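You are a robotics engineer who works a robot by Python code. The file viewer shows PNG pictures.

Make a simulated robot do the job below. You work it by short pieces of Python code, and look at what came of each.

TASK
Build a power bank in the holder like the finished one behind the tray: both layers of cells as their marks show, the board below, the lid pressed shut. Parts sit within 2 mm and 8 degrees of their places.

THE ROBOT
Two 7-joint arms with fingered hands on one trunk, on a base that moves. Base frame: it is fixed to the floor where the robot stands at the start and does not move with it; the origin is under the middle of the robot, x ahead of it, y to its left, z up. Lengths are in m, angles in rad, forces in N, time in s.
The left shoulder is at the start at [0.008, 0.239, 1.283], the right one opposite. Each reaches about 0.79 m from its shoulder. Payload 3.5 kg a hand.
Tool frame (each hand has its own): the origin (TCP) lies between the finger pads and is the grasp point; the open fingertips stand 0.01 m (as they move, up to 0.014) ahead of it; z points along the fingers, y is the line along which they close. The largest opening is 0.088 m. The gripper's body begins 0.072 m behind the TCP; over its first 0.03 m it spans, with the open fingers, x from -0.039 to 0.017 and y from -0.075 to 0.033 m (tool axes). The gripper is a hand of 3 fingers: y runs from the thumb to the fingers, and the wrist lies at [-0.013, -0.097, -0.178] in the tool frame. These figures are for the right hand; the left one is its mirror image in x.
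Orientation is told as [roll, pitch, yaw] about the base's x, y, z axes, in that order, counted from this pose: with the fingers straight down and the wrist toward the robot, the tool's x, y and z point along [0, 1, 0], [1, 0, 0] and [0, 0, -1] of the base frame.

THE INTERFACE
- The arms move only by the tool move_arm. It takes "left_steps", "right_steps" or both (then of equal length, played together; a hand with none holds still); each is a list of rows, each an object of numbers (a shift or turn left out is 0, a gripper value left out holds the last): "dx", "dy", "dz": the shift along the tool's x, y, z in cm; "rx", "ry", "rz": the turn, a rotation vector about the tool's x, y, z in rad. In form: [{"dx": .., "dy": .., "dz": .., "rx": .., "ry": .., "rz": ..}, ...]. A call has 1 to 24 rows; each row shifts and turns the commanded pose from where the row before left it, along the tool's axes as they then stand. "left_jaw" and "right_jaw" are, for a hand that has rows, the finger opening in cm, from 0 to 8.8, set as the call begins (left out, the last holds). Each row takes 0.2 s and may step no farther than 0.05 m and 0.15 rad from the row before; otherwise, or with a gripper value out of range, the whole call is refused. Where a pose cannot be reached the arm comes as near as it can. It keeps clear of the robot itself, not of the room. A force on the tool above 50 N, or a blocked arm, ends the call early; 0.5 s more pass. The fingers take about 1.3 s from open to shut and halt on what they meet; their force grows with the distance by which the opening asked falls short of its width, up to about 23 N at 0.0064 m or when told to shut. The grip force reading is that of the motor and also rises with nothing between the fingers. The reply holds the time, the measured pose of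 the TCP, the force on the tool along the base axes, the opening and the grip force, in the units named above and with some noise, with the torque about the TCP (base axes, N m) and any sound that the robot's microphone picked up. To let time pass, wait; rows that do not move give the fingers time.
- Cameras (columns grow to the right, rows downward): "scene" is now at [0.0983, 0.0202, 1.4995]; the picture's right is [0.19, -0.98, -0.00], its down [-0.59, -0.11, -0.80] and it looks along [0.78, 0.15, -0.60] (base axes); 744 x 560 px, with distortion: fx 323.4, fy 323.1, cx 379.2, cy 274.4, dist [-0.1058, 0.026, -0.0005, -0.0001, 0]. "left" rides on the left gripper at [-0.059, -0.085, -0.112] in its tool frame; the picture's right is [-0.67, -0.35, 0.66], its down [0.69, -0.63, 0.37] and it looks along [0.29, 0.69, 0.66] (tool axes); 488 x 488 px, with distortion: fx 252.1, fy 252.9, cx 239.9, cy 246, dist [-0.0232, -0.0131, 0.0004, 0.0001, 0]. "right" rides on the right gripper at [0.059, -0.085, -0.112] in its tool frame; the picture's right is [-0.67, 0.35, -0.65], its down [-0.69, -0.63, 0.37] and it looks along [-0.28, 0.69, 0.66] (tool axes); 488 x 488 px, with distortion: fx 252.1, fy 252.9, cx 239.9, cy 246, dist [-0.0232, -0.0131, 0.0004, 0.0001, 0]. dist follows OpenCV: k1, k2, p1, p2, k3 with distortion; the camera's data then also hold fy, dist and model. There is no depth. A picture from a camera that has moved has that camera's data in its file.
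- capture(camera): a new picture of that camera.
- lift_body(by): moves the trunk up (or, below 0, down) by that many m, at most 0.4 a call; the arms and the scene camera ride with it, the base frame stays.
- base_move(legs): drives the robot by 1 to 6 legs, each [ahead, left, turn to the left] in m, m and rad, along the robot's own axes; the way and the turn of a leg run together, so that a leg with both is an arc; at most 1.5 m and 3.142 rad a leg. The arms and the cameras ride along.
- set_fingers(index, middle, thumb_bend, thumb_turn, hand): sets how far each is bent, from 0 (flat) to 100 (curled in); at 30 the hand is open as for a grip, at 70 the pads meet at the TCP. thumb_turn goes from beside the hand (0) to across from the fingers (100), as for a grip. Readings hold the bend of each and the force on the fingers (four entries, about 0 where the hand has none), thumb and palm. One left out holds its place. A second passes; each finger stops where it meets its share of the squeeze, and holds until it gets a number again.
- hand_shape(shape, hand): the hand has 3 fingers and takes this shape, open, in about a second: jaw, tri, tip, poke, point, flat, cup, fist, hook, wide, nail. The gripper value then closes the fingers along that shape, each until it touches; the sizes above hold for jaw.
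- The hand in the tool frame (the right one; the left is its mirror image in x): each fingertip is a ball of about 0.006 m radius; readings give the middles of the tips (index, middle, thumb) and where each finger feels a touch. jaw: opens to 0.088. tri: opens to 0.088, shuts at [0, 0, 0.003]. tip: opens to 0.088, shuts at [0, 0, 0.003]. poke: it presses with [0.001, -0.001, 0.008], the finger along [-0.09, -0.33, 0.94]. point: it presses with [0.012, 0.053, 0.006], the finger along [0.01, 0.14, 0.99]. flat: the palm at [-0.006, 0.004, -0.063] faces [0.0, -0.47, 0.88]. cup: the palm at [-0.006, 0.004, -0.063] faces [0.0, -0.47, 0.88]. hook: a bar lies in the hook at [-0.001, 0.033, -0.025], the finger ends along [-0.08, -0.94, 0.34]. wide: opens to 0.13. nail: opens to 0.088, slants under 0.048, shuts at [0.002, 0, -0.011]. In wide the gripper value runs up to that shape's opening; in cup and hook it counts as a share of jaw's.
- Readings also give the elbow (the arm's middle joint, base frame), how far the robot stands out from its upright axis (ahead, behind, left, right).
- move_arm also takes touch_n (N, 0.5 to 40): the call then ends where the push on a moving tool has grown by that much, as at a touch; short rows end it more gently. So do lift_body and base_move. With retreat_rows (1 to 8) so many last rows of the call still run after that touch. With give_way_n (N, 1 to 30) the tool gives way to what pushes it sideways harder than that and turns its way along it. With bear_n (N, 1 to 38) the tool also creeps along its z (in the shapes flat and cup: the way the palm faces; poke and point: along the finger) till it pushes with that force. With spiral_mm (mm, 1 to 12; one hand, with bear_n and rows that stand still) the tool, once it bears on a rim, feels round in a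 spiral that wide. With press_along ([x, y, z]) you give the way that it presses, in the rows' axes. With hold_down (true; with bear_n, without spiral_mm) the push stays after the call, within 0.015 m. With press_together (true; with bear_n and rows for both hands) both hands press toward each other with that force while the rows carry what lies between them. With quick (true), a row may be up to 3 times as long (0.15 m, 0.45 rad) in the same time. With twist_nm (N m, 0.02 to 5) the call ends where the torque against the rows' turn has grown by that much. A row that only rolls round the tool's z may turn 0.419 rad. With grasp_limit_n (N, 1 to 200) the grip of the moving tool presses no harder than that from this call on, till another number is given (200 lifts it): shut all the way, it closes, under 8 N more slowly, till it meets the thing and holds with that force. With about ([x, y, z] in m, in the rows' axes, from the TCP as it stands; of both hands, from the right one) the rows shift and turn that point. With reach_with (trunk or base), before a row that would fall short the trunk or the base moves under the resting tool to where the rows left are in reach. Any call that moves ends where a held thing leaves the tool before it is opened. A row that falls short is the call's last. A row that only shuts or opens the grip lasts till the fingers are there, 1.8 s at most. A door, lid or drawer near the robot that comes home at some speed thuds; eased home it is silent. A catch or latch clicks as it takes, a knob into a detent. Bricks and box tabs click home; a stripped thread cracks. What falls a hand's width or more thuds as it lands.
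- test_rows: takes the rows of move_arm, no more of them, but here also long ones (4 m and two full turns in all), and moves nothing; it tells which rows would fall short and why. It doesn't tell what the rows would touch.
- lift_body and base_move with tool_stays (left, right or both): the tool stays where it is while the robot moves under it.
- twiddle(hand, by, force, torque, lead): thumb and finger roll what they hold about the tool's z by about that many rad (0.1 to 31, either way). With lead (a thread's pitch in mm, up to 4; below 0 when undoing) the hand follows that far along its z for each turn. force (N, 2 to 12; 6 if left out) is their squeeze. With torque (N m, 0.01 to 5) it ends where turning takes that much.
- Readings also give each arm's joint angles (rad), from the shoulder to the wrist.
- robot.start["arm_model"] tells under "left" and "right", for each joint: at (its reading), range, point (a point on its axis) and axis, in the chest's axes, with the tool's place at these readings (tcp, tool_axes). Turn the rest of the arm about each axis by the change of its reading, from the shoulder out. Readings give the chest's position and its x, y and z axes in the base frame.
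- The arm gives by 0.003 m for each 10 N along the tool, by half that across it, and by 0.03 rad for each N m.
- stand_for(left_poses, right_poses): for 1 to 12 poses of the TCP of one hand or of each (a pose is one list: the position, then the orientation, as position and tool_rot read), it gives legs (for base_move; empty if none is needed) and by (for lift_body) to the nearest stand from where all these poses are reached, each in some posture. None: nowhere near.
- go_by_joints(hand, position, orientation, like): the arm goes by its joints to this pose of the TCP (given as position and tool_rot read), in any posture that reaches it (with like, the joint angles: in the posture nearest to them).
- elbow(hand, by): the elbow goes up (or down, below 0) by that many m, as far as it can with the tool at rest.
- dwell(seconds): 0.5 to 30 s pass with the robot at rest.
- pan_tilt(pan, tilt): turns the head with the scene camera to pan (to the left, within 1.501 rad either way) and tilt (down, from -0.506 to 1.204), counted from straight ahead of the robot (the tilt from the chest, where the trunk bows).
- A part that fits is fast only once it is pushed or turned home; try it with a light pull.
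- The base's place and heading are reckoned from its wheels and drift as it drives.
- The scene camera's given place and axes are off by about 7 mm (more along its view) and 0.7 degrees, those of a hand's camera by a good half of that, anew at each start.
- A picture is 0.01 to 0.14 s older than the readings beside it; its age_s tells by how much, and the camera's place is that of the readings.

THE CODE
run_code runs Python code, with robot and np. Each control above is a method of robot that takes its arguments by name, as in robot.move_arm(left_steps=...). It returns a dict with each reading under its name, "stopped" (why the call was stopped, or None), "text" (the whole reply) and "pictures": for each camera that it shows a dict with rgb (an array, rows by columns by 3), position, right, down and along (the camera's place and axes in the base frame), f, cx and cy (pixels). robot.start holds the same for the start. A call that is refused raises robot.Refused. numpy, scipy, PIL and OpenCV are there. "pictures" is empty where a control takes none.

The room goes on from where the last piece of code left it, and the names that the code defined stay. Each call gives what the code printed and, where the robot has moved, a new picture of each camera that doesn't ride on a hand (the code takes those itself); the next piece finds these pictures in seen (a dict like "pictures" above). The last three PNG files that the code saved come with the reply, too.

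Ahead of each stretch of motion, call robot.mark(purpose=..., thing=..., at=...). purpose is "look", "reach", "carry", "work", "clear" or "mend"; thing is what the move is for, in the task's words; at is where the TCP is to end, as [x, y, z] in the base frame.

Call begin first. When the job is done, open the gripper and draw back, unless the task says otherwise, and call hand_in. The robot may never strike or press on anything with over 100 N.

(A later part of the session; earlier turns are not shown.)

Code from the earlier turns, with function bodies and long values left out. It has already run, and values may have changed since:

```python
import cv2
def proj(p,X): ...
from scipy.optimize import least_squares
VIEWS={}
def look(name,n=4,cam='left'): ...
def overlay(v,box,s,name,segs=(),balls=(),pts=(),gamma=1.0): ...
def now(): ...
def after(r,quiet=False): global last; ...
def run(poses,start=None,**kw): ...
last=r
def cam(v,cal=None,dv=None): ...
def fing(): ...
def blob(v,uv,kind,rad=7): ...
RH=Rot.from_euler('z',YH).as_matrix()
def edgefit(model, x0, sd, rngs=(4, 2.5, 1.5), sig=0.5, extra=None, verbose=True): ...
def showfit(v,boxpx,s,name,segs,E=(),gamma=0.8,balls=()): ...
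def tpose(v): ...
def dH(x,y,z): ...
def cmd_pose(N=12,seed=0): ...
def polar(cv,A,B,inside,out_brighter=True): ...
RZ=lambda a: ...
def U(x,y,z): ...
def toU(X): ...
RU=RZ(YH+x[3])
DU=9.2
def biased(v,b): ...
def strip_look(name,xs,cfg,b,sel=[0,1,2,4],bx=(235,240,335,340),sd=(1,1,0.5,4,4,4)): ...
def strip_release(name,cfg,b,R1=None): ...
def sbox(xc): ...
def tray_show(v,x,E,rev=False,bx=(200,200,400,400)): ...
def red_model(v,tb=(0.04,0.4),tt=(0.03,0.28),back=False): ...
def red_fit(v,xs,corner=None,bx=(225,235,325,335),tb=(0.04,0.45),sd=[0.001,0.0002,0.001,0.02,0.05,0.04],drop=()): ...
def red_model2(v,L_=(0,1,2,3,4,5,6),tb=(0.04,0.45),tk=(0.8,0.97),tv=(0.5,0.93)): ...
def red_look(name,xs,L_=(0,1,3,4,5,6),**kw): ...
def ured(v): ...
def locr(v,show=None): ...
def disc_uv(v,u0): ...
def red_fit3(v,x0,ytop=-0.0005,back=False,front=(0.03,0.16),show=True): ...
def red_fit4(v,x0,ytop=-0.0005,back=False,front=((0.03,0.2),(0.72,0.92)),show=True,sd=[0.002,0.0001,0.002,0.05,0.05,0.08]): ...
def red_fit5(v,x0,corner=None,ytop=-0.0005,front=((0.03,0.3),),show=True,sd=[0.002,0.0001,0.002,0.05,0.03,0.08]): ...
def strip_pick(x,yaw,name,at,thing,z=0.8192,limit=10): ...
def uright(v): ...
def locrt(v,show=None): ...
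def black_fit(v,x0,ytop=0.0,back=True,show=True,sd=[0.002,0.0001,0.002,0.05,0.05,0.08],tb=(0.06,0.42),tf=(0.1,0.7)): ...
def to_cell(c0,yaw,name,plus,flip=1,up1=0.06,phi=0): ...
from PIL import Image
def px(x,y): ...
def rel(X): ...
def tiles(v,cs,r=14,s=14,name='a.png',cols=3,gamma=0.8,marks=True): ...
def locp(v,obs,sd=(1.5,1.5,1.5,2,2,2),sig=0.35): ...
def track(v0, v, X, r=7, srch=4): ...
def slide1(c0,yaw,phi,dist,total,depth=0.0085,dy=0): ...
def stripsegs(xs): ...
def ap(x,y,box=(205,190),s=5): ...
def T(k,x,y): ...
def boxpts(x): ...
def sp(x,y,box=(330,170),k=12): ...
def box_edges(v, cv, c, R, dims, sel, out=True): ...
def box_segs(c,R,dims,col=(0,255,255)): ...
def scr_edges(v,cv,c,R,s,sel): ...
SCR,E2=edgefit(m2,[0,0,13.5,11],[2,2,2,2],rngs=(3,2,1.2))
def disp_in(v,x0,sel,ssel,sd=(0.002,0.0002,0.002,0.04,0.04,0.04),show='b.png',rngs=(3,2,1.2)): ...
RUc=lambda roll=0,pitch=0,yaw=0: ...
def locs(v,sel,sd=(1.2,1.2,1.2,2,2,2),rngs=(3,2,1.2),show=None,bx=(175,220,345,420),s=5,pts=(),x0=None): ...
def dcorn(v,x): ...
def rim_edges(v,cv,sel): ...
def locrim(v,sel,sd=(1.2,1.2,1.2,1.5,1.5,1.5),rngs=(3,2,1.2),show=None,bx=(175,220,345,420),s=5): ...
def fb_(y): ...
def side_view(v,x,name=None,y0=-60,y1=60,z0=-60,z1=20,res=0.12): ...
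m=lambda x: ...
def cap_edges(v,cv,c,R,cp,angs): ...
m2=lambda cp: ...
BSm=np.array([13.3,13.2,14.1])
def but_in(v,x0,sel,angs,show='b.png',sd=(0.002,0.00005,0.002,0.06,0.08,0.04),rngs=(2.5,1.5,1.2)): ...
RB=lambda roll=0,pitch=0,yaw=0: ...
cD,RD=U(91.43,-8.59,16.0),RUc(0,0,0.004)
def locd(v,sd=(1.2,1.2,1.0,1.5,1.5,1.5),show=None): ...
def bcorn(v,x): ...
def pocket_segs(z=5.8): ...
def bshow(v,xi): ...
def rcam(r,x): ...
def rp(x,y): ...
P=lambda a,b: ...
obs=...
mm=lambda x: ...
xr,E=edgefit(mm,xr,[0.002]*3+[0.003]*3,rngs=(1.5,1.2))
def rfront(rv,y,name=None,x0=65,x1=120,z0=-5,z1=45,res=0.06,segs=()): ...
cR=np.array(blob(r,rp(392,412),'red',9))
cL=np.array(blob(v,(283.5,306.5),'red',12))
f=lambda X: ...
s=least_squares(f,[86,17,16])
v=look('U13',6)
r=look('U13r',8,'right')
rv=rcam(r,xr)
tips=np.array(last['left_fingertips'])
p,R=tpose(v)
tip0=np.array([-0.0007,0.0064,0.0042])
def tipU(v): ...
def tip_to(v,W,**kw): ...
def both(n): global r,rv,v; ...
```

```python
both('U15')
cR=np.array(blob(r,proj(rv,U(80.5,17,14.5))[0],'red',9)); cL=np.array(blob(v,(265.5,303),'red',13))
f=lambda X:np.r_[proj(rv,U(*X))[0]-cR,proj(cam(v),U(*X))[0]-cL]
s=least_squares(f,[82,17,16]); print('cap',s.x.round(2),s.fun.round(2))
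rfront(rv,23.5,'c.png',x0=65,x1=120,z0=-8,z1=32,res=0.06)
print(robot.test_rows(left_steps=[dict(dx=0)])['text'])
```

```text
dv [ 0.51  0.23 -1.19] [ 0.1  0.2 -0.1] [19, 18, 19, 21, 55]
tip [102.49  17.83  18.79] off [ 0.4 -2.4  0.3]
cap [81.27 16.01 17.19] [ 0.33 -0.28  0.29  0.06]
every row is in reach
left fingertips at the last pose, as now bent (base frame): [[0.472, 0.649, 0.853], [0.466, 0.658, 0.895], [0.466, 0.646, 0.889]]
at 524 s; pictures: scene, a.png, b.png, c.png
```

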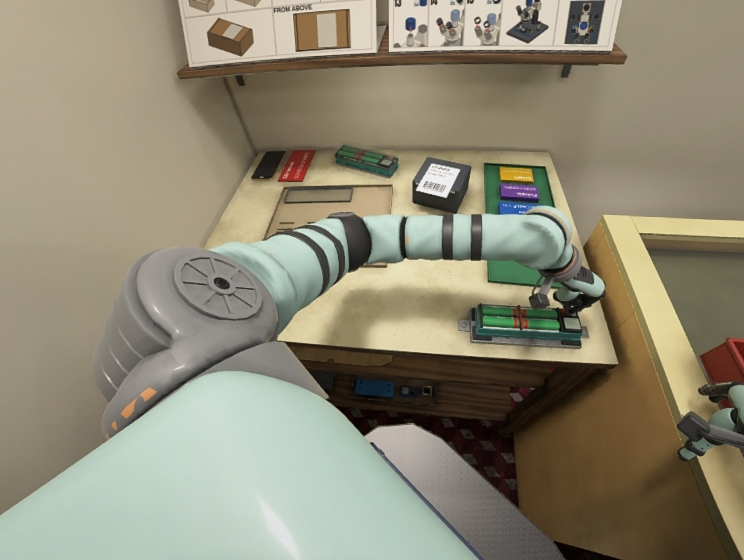

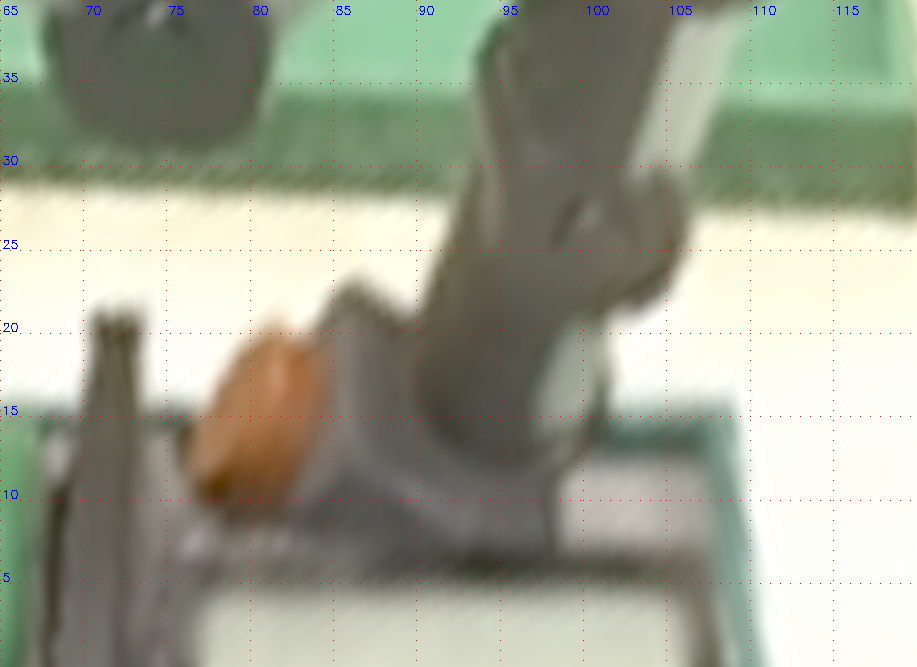

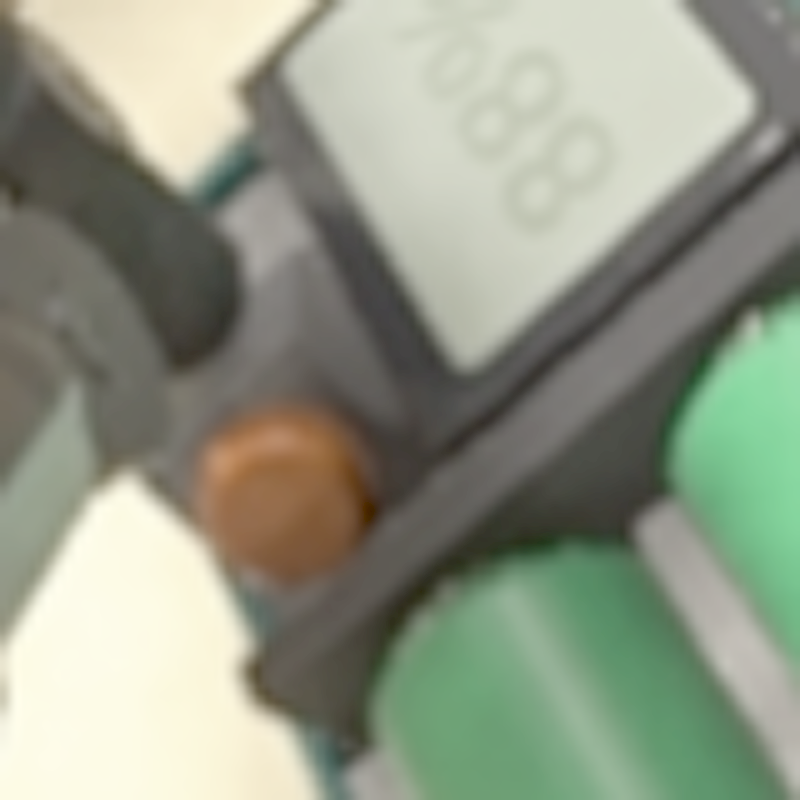

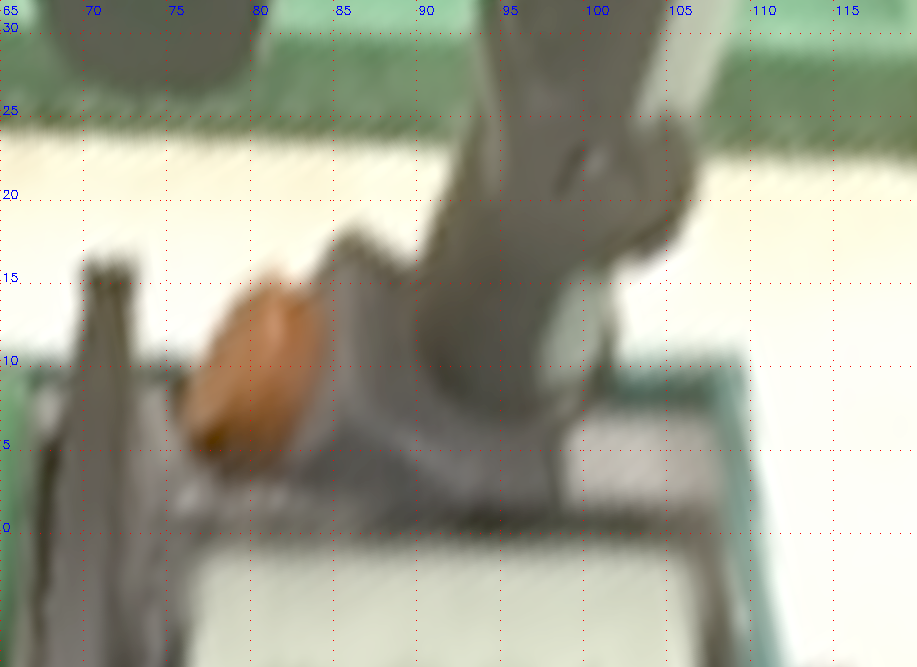

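```python
p,R=tpose(v); tip0=R.T@(U(96.2,16.7,19.8)-p); print(tip0)
tip_to(v,[(98.2,17.2,18.7),(100.2,17.4,17.0),(101.3,17.4,15.2),(101.8,17.4,13.6)],touch_n=3); fing()
both('U16'); rfront(rv,23.5,'c.png',x0=65,x1=120,z0=-8,z1=32,res=0.06);
```

```text
[-0.0019  0.0002  0.0027]
t 525.3 stop: None p [0.479  0.6532 0.8496] rpy [ 0.006  -0.0835 -0.0957] F [0.4, -0.2, -0.2] M [0.0, -0.01, -0.02] w 0.0 g 0.0 elb [0.0779, 0.684, 1.0065]
tips [[-0.0019, 0.0015, 0.0029], [0.0069, -0.0034, -0.0401], [-0.0046, -0.0032, -0.0341]] ff [0.1, 0.0, 0.0, 0.1, 0.0, 0.1] q [0.862, 0.592, -0.831, 1.614, 1.215, -1.112, 0.335]
dv [-0.9   0.88 -1.31] [ 0.5  0.7 -0.7] [20, 19, 20, 22, 61]
tip [102.6   17.56  13.61] off [-1.9 -2.1 -0.1]
at 538 s; pictures: scene, a.png, b.png, c.png
```

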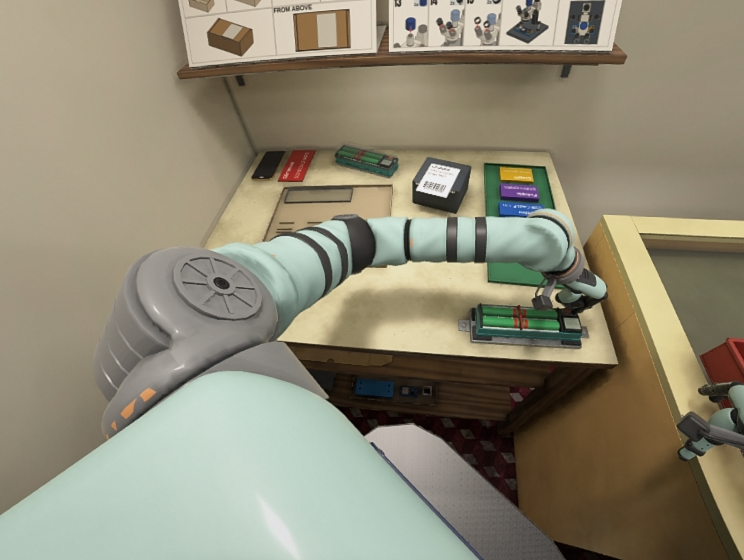

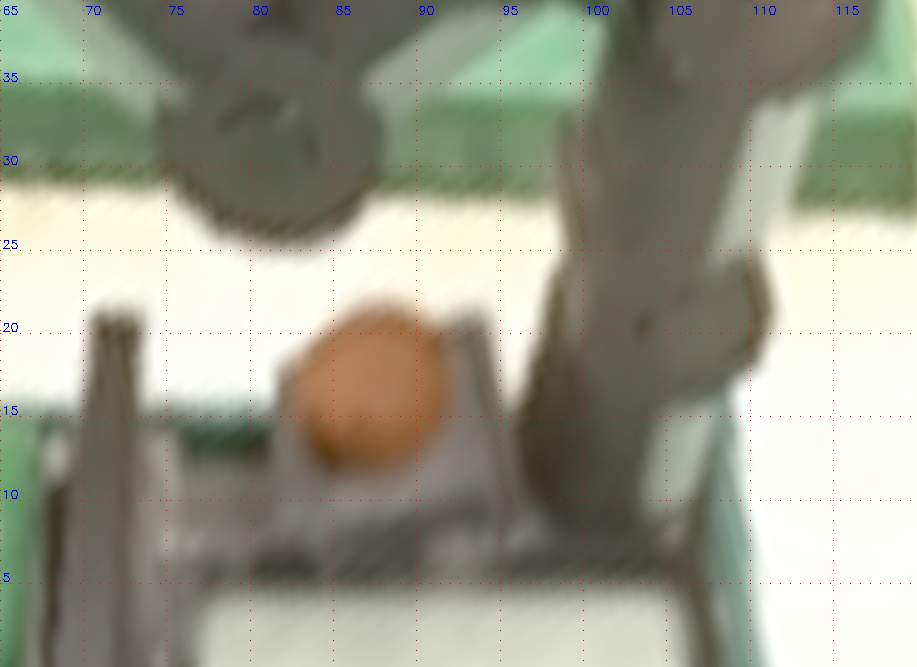

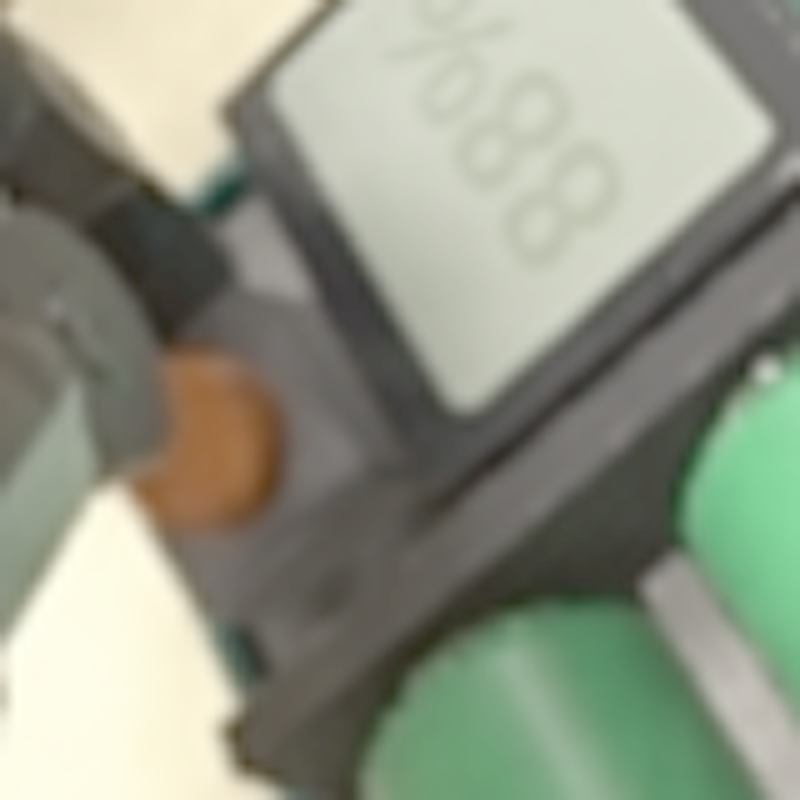

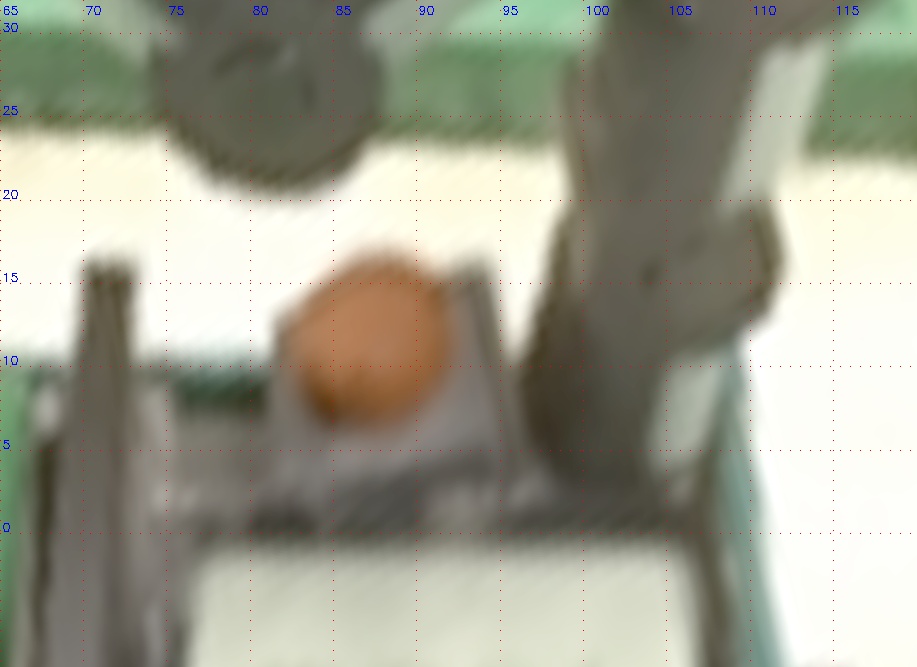

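```python
tip_to(v,[(103.6,17.4,15.5),(103.6,17.4,20),(101.5,17.4,23.5),(99.5,17.4,24.5)],touch_n=3); fing()
v=look('U17',3); locd(v); r=look('U17r',4,'right'); rv=rcam(r,xr); print('tip',tipU(v).round(2))
rfront(rv,23.5,'c.png',x0=65,x1=120,z0=-8,z1=32,res=0.06); overlay(v,(240,255,320,335),10,'b.png',gamma=0.5);
```

```text
t 542.8 stop: None p [0.4757 0.6513 0.8591] rpy [ 0.0075 -0.0834 -0.0964] F [-0.4, 0.2, -0.5] M [0.01, 0.01, 0.01] w 0.0 g 0.1 elb [0.0782, 0.6858, 1.0082]
tips [[-0.0014, -0.0006, 0.002], [0.0069, -0.0034, -0.0401], [-0.0046, -0.0032, -0.0341]] ff [0.0, 0.1, 0.1, 0.0, 0.0, 0.1] q [0.859, 0.599, -0.803, 1.651, 1.229, -1.157, 0.358]
dv [-0.75  0.33 -0.41] [ 0.  0. -0.] [1, 18, 0, 21, 0]
tip [99.65 14.83 23.98]
at 543 s; pictures: scene, c.png, b.png
```

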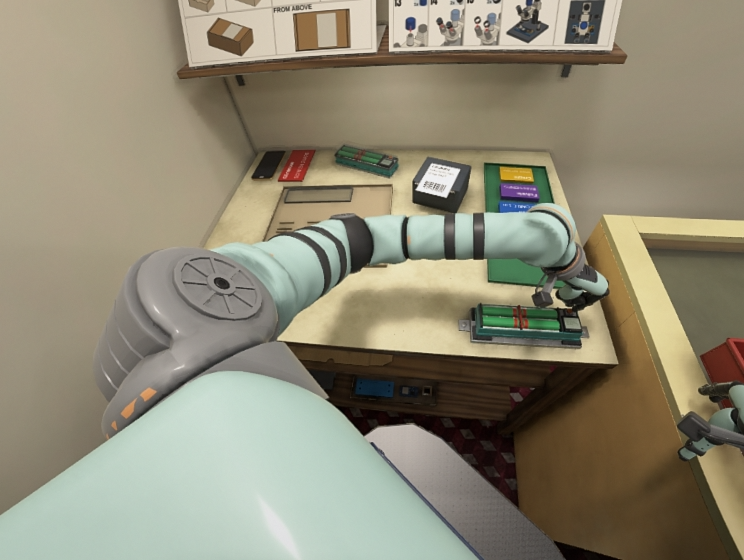

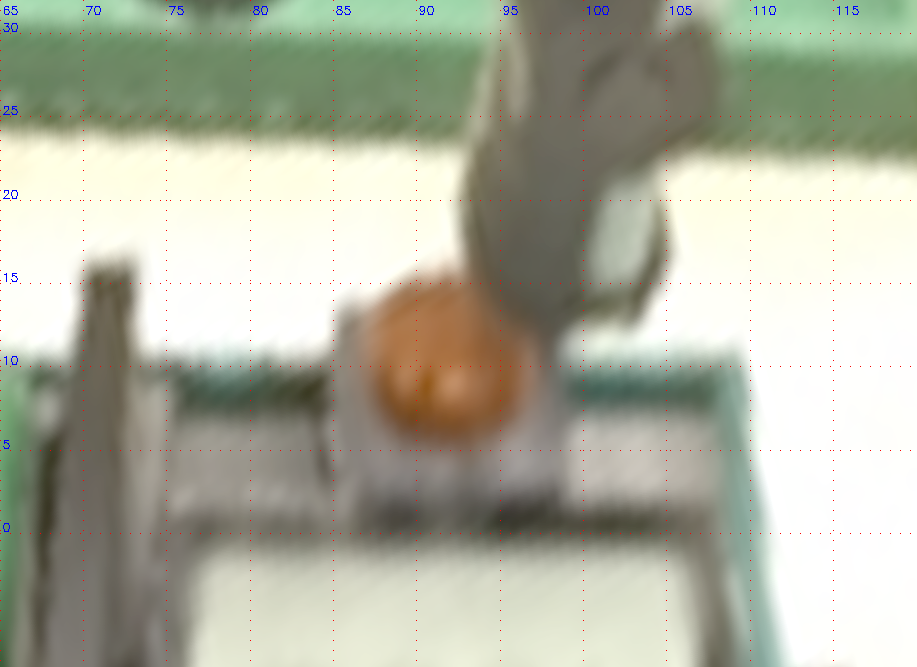

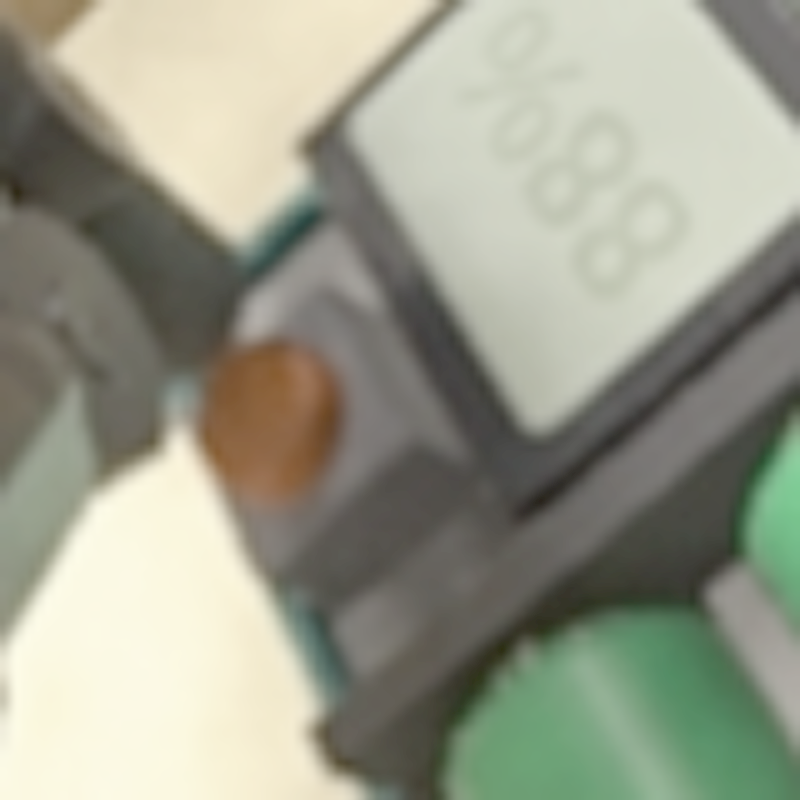

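```python
v=look('U17',6); v['tp']=v['tp']+dH(0,2.5,0); locd(v)
cR=np.array(blob(r,proj(rv,U(91.5,17,16.5))[0],'red',9)); cL=np.array(blob(v,(266.5,297),'red',13))
f=lambda X:np.r_[proj(rv,U(*X))[0]-cR,proj(cam(v),U(*X))[0]-cL]
s=least_squares(f,[91,17,16]); print('cap',s.x.round(2),s.fun.round(2))
im1=overlay(v,(240,255,320,335),7,None,gamma=0.5,segs=box_segs(U(91.9,17.0,14.1),RU,BSm)); Image.fromarray(im1).save('c.png')
Image.fromarray(cv2.resize(VIEWS['LA']['rgb'],None,fx=2.4,fy=2.4,interpolation=cv2.INTER_CUBIC)).save('a.png')
overlay(VIEWS['M2'],(130,0,430,300),4,'b.png',gamma=0.8);
```

```text
dv [-1.1  -0.31  0.1 ] [ 0.4  0.6 -0.7] [19, 18, 20, 21, 56]
cap [91.14 17.29 15.91] [ 0.2  -0.16  0.18  0.04]
at 543 s; pictures: c.png, a.png, b.png
```

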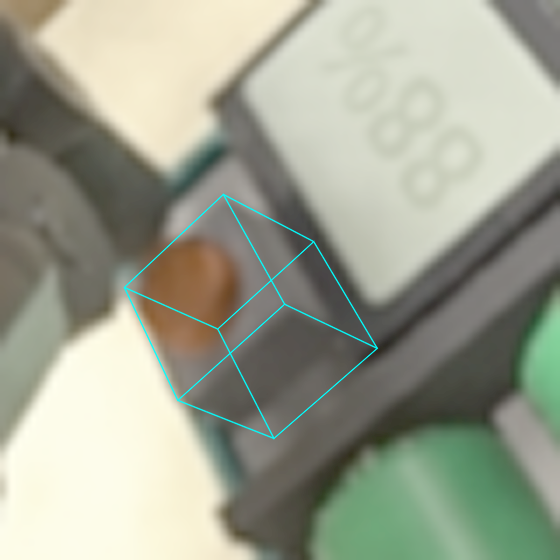

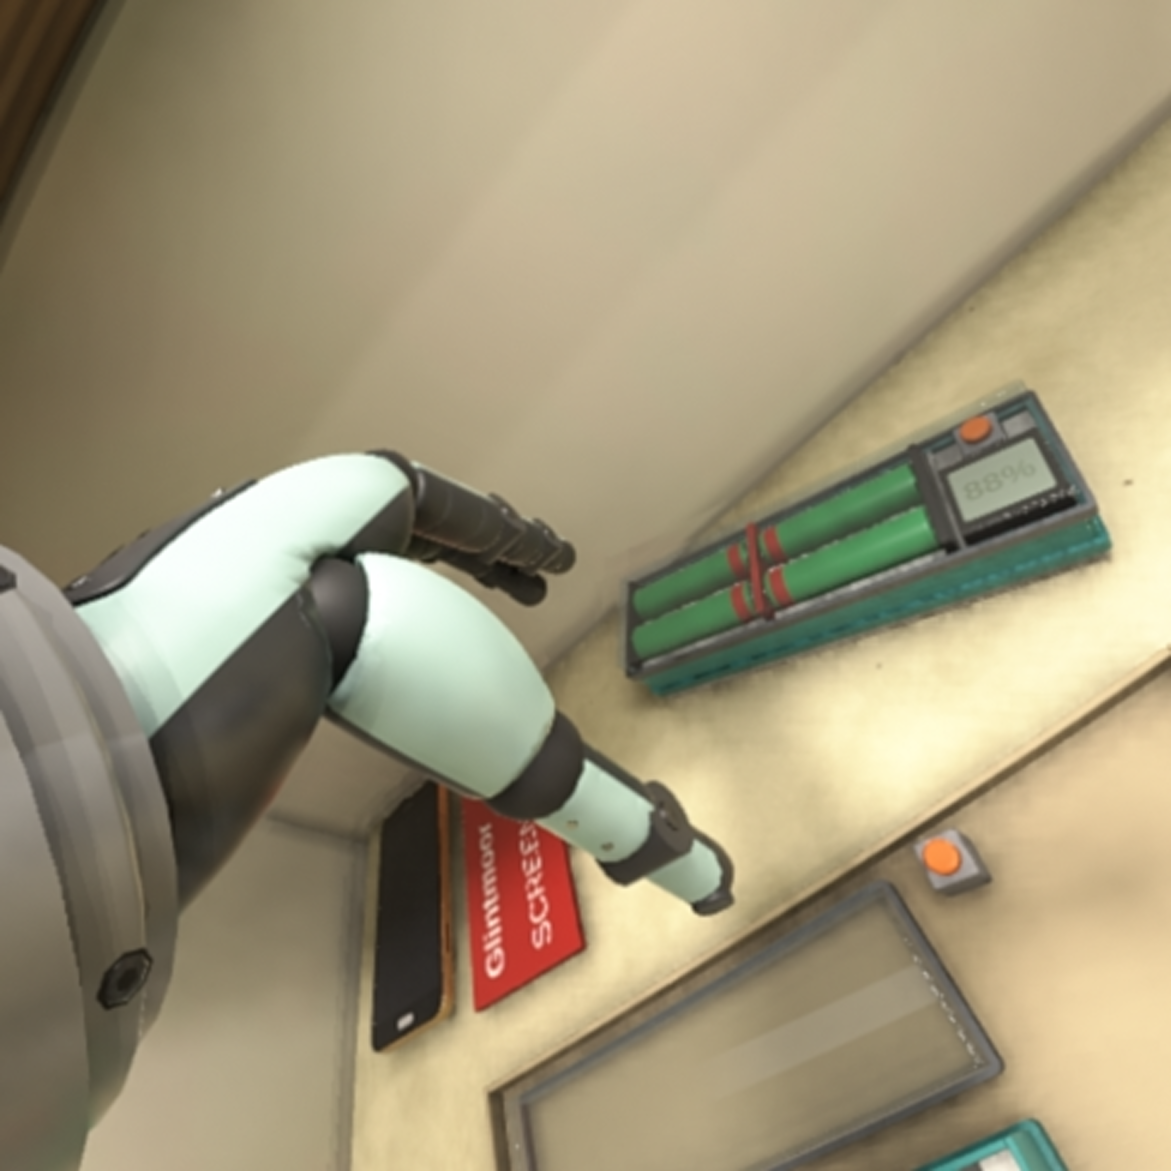

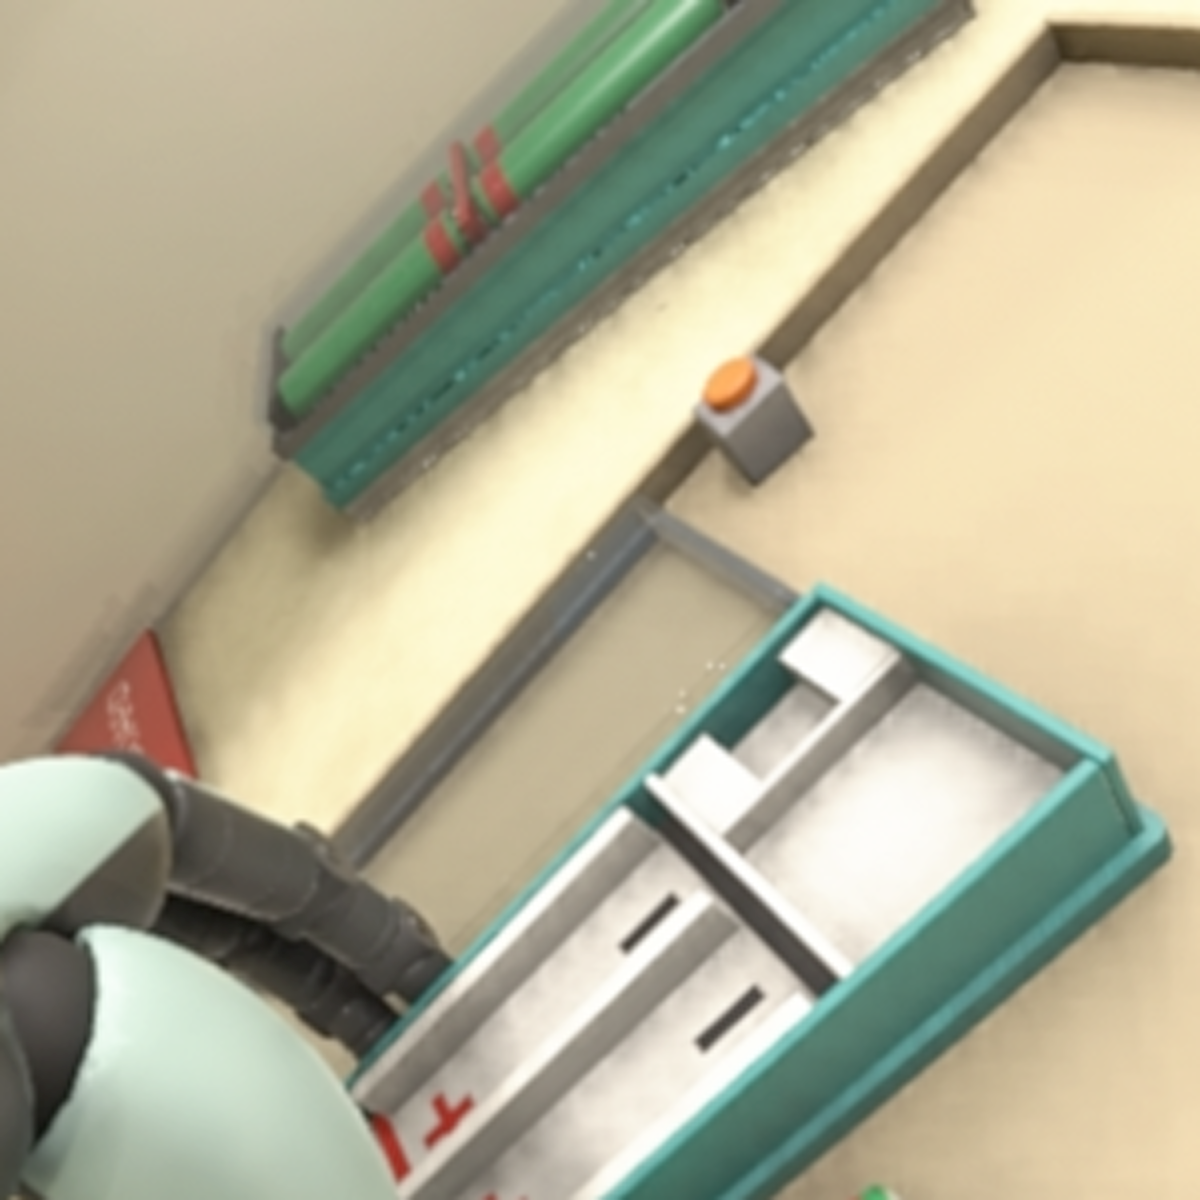

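```python
overlay(VIEWS['Q8'],(170,55,350,255),6,'a.png',gamma=0.9)
overlay(VIEWS['LA'],(190,350,440,488),5,'b.png',gamma=0.9)
v=VIEWS['U0']; Image.fromarray(cv2.resize(v['rgb'][230:488,120:420],None,fx=4,fy=4,interpolation=cv2.INTER_CUBIC)).save('c.png')
```

```text
at 543 s; pictures: a.png, b.png, c.png
```

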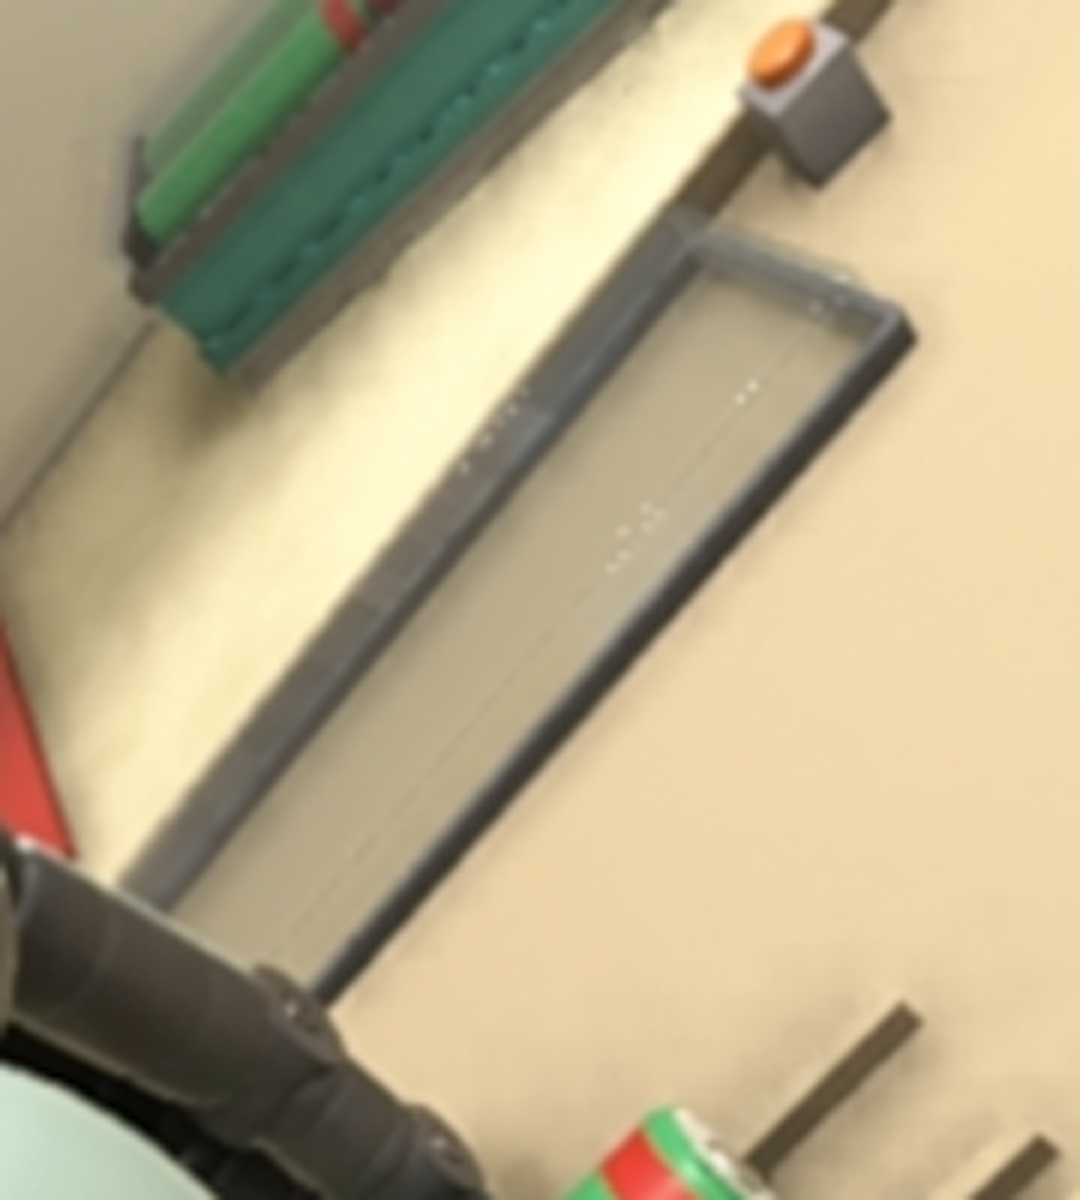

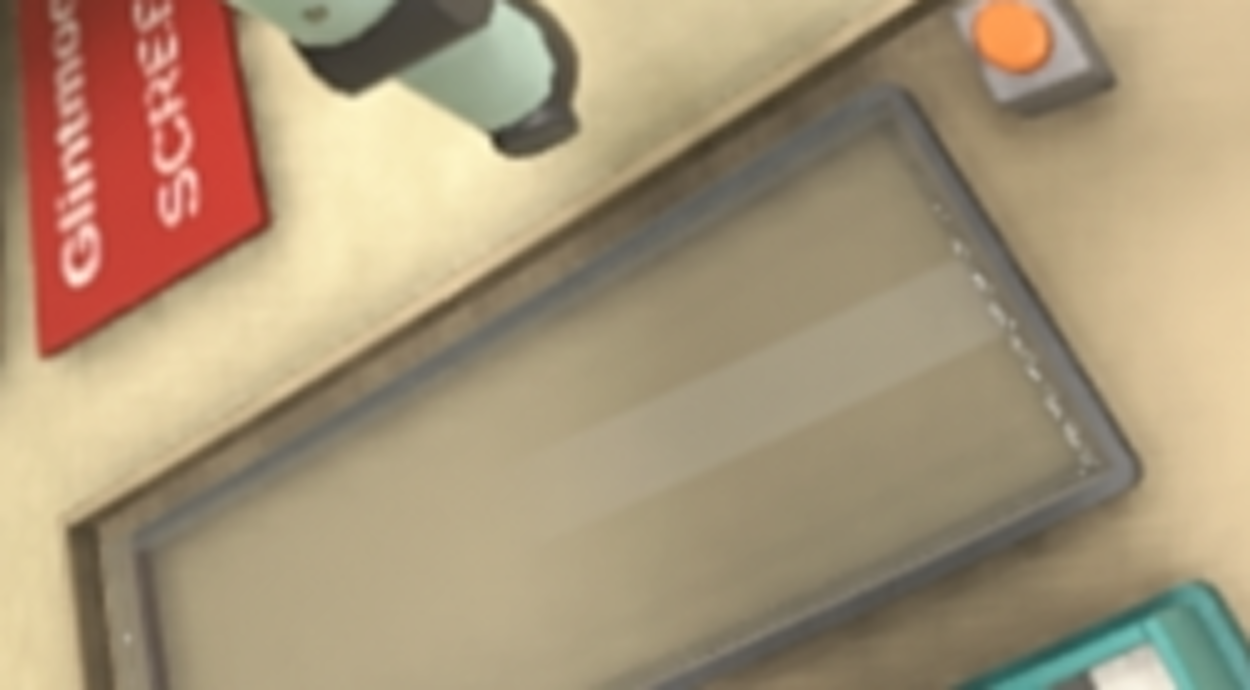

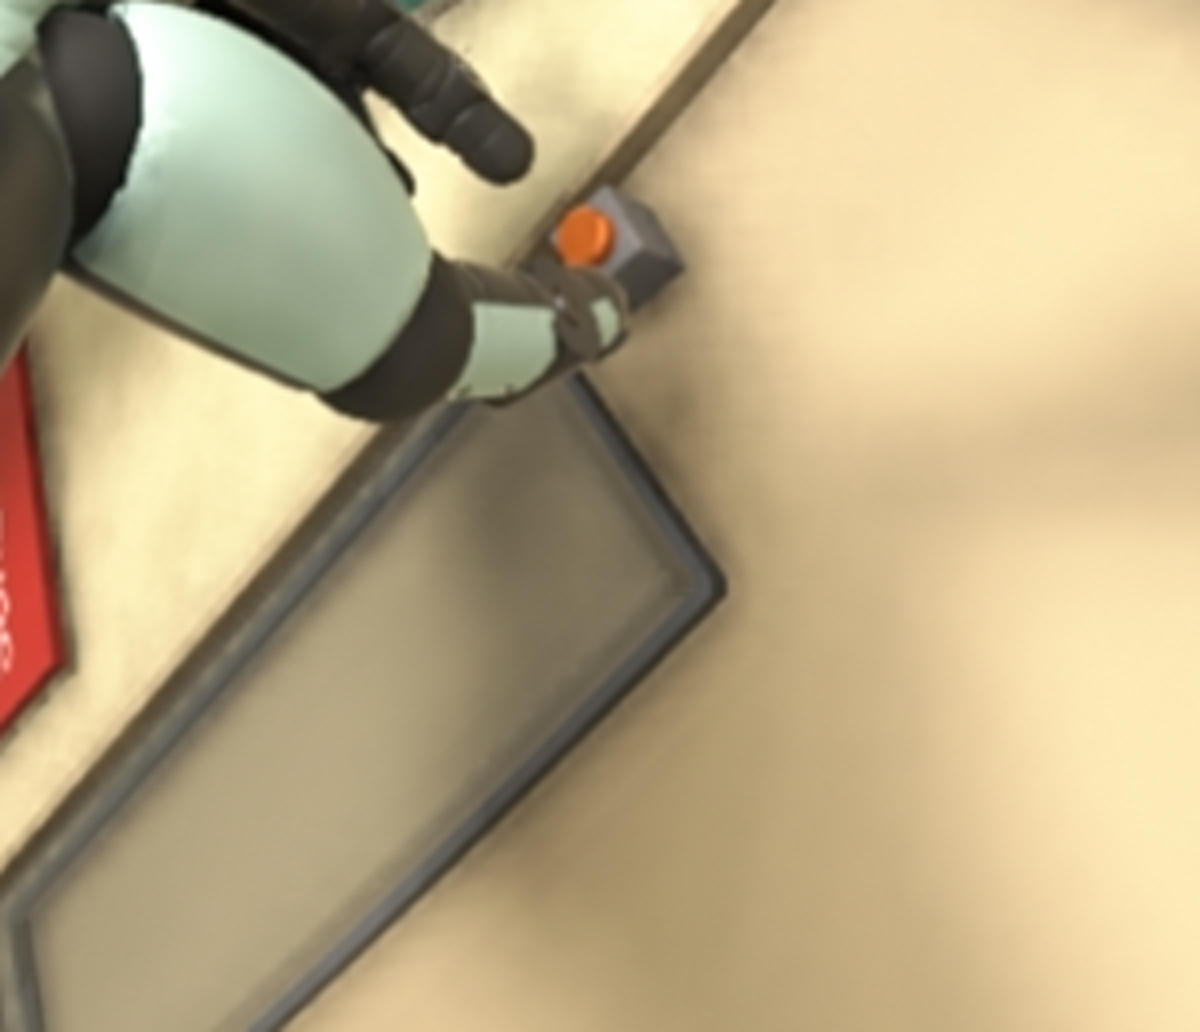

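```python
def lid_edges(v,cv,c,R,s,sel):
    # c: middle of the skirt's foot; s=(half length, half width, skirt height, top height, skirt thickness)
    L,W,hs,Hh,t=s; P=lambda a,b,z:c+R@np.array([a,b,z])*1e-3; ce=P(0,0,3); Li,Wi=L-t,W-t; out=[]
    D=dict(fb=(P(-L,-W,0),P(L,-W,0),P(0,-W,hs)),rb=(P(L,-W,0),P(L,W,0),P(L,0,hs)),lb=(P(-L,-W,0),P(-L,W,0),P(-L,0,hs)),
           ft=(P(-L,-W,hs),P(L,-W,hs),P(0,-W,0)),rt=(P(L,-W,hs),P(L,W,hs),P(L,0,0)),
           fi=(P(-Li,-Wi,hs),P(Li,-Wi,hs),P(0,-W,hs)),ri=(P(Li,-Wi,hs),P(Li,Wi,hs),P(L,0,hs)),
           bi=(P(-Li,Wi,0),P(Li,Wi,0),P(0,Wi,hs)),li=(P(-Li,-Wi,0),P(-Li,Wi,0),P(-Li,0,hs)),
           bt=(P(-L,W,hs),P(L,W,hs),P(0,Wi,hs)),lt=(P(-L,-W,hs),P(-L,W,hs),P(-Li,0,hs)),
           vfr=(P(L,-W,0),P(L,-W,hs),P(0,-W,hs/2)))
    for e in sel:
        A,B,m=D[e[0]]; out.append((v,cv,A,B,e[1],e[2],polar(cv,A,B,m,True)*(e[3] if len(e)>3 else 1)))
    return out
def lid_segs(c,R,s,col=(0,255,255)):
    L,W,hs,Hh,t=s; return box_segs(c+R@[0,0,hs*1e-3],R,(2*L,2*W,hs),col)+box_segs(c+R@[0,0,Hh*1e-3],R,(2*(L-1.9),2*(W-1.9),Hh-hs),(255,0,255))
def dshift(k): return {'LA':[-0.0215,0.001,0],'Q8':[-0.0005,0,0]}.get(k,[0,0,0])
LSEL={'U0':[('fb',0.35,0.97),('rb',0.05,0.65),('fi',0.35,0.95),('bi',0.05,0.85),('li',0.7,0.95),('ri',0.1,0.6)],
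      'Q8':[('fb',0.25,0.97),('fi',0.25,0.95),('bi',0.1,0.95),('ft',0.3,0.95),('vfr',0.1,0.9)],
      'LA':[('fb',0.65,0.97),('rb',0.05,0.95),('bi',0.05,0.9),('li',0.6,0.95)]}
def mlid(x):
    out=[]
    for i,(k,sel) in enumerate(LSEL.items()):
        v=VIEWS[k]; out+=lid_edges(v,cam(v),x[:3]+dshift(k)+(x[9+3*(i-1):12+3*(i-1)] if i else 0),RZ(x[3]),x[4:9],sel)
    return out
x0=np.r_[-0.069,1.0485,0.8028,-0.035,94.45,28.05,5.3,14.5,2.4,np.zeros(6)]
xl,E=edgefit(mlid,x0,np.r_[0.004,0.004,0.0004,0.03,1,0.7,0.7,1,0.7,[0.002,0.0015,0.0007]*2],rngs=(6,4,2.5,1.5),sig=1.5)
n=0
for i,(k,bx,sc,nm) in enumerate((('U0',(110,290,330,488),5,'a.png'),('Q8',(170,55,350,255),6,'b.png'),('LA',(190,350,440,488),5,'c.png'))):
    cc=xl[:3]+dshift(k)+(xl[9+3*(i-1):12+3*(i-1)] if i else 0); showfit(VIEWS[k],np.array(bx),sc,nm,lid_segs(cc,RZ(xl[3]),xl[4:9]),E[n:n+len(LSEL[k])]); n+=len(LSEL[k])
```

```text
fit [-0.0662  1.0475  0.8023 -0.0343 91.3011 26.8432  5.1136 14.5    -1.6669 -0.0018 -0.0002 -0.0006  0.0007 -0.0033  0.0043] sd [0.0008 0.0004 0.0008 0.0015 0.5821 0.1742 0.2067 1.     0.1326 0.001  0.001  0.0006 0.0003 0.0003 0.0009] rms 0.36 [96, 34, 90, 102, 12, 30, 95, 0, 87, 95, 2, 45, 55, 65, 15]
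at 543 s; pictures: a.png, b.png, c.png
```

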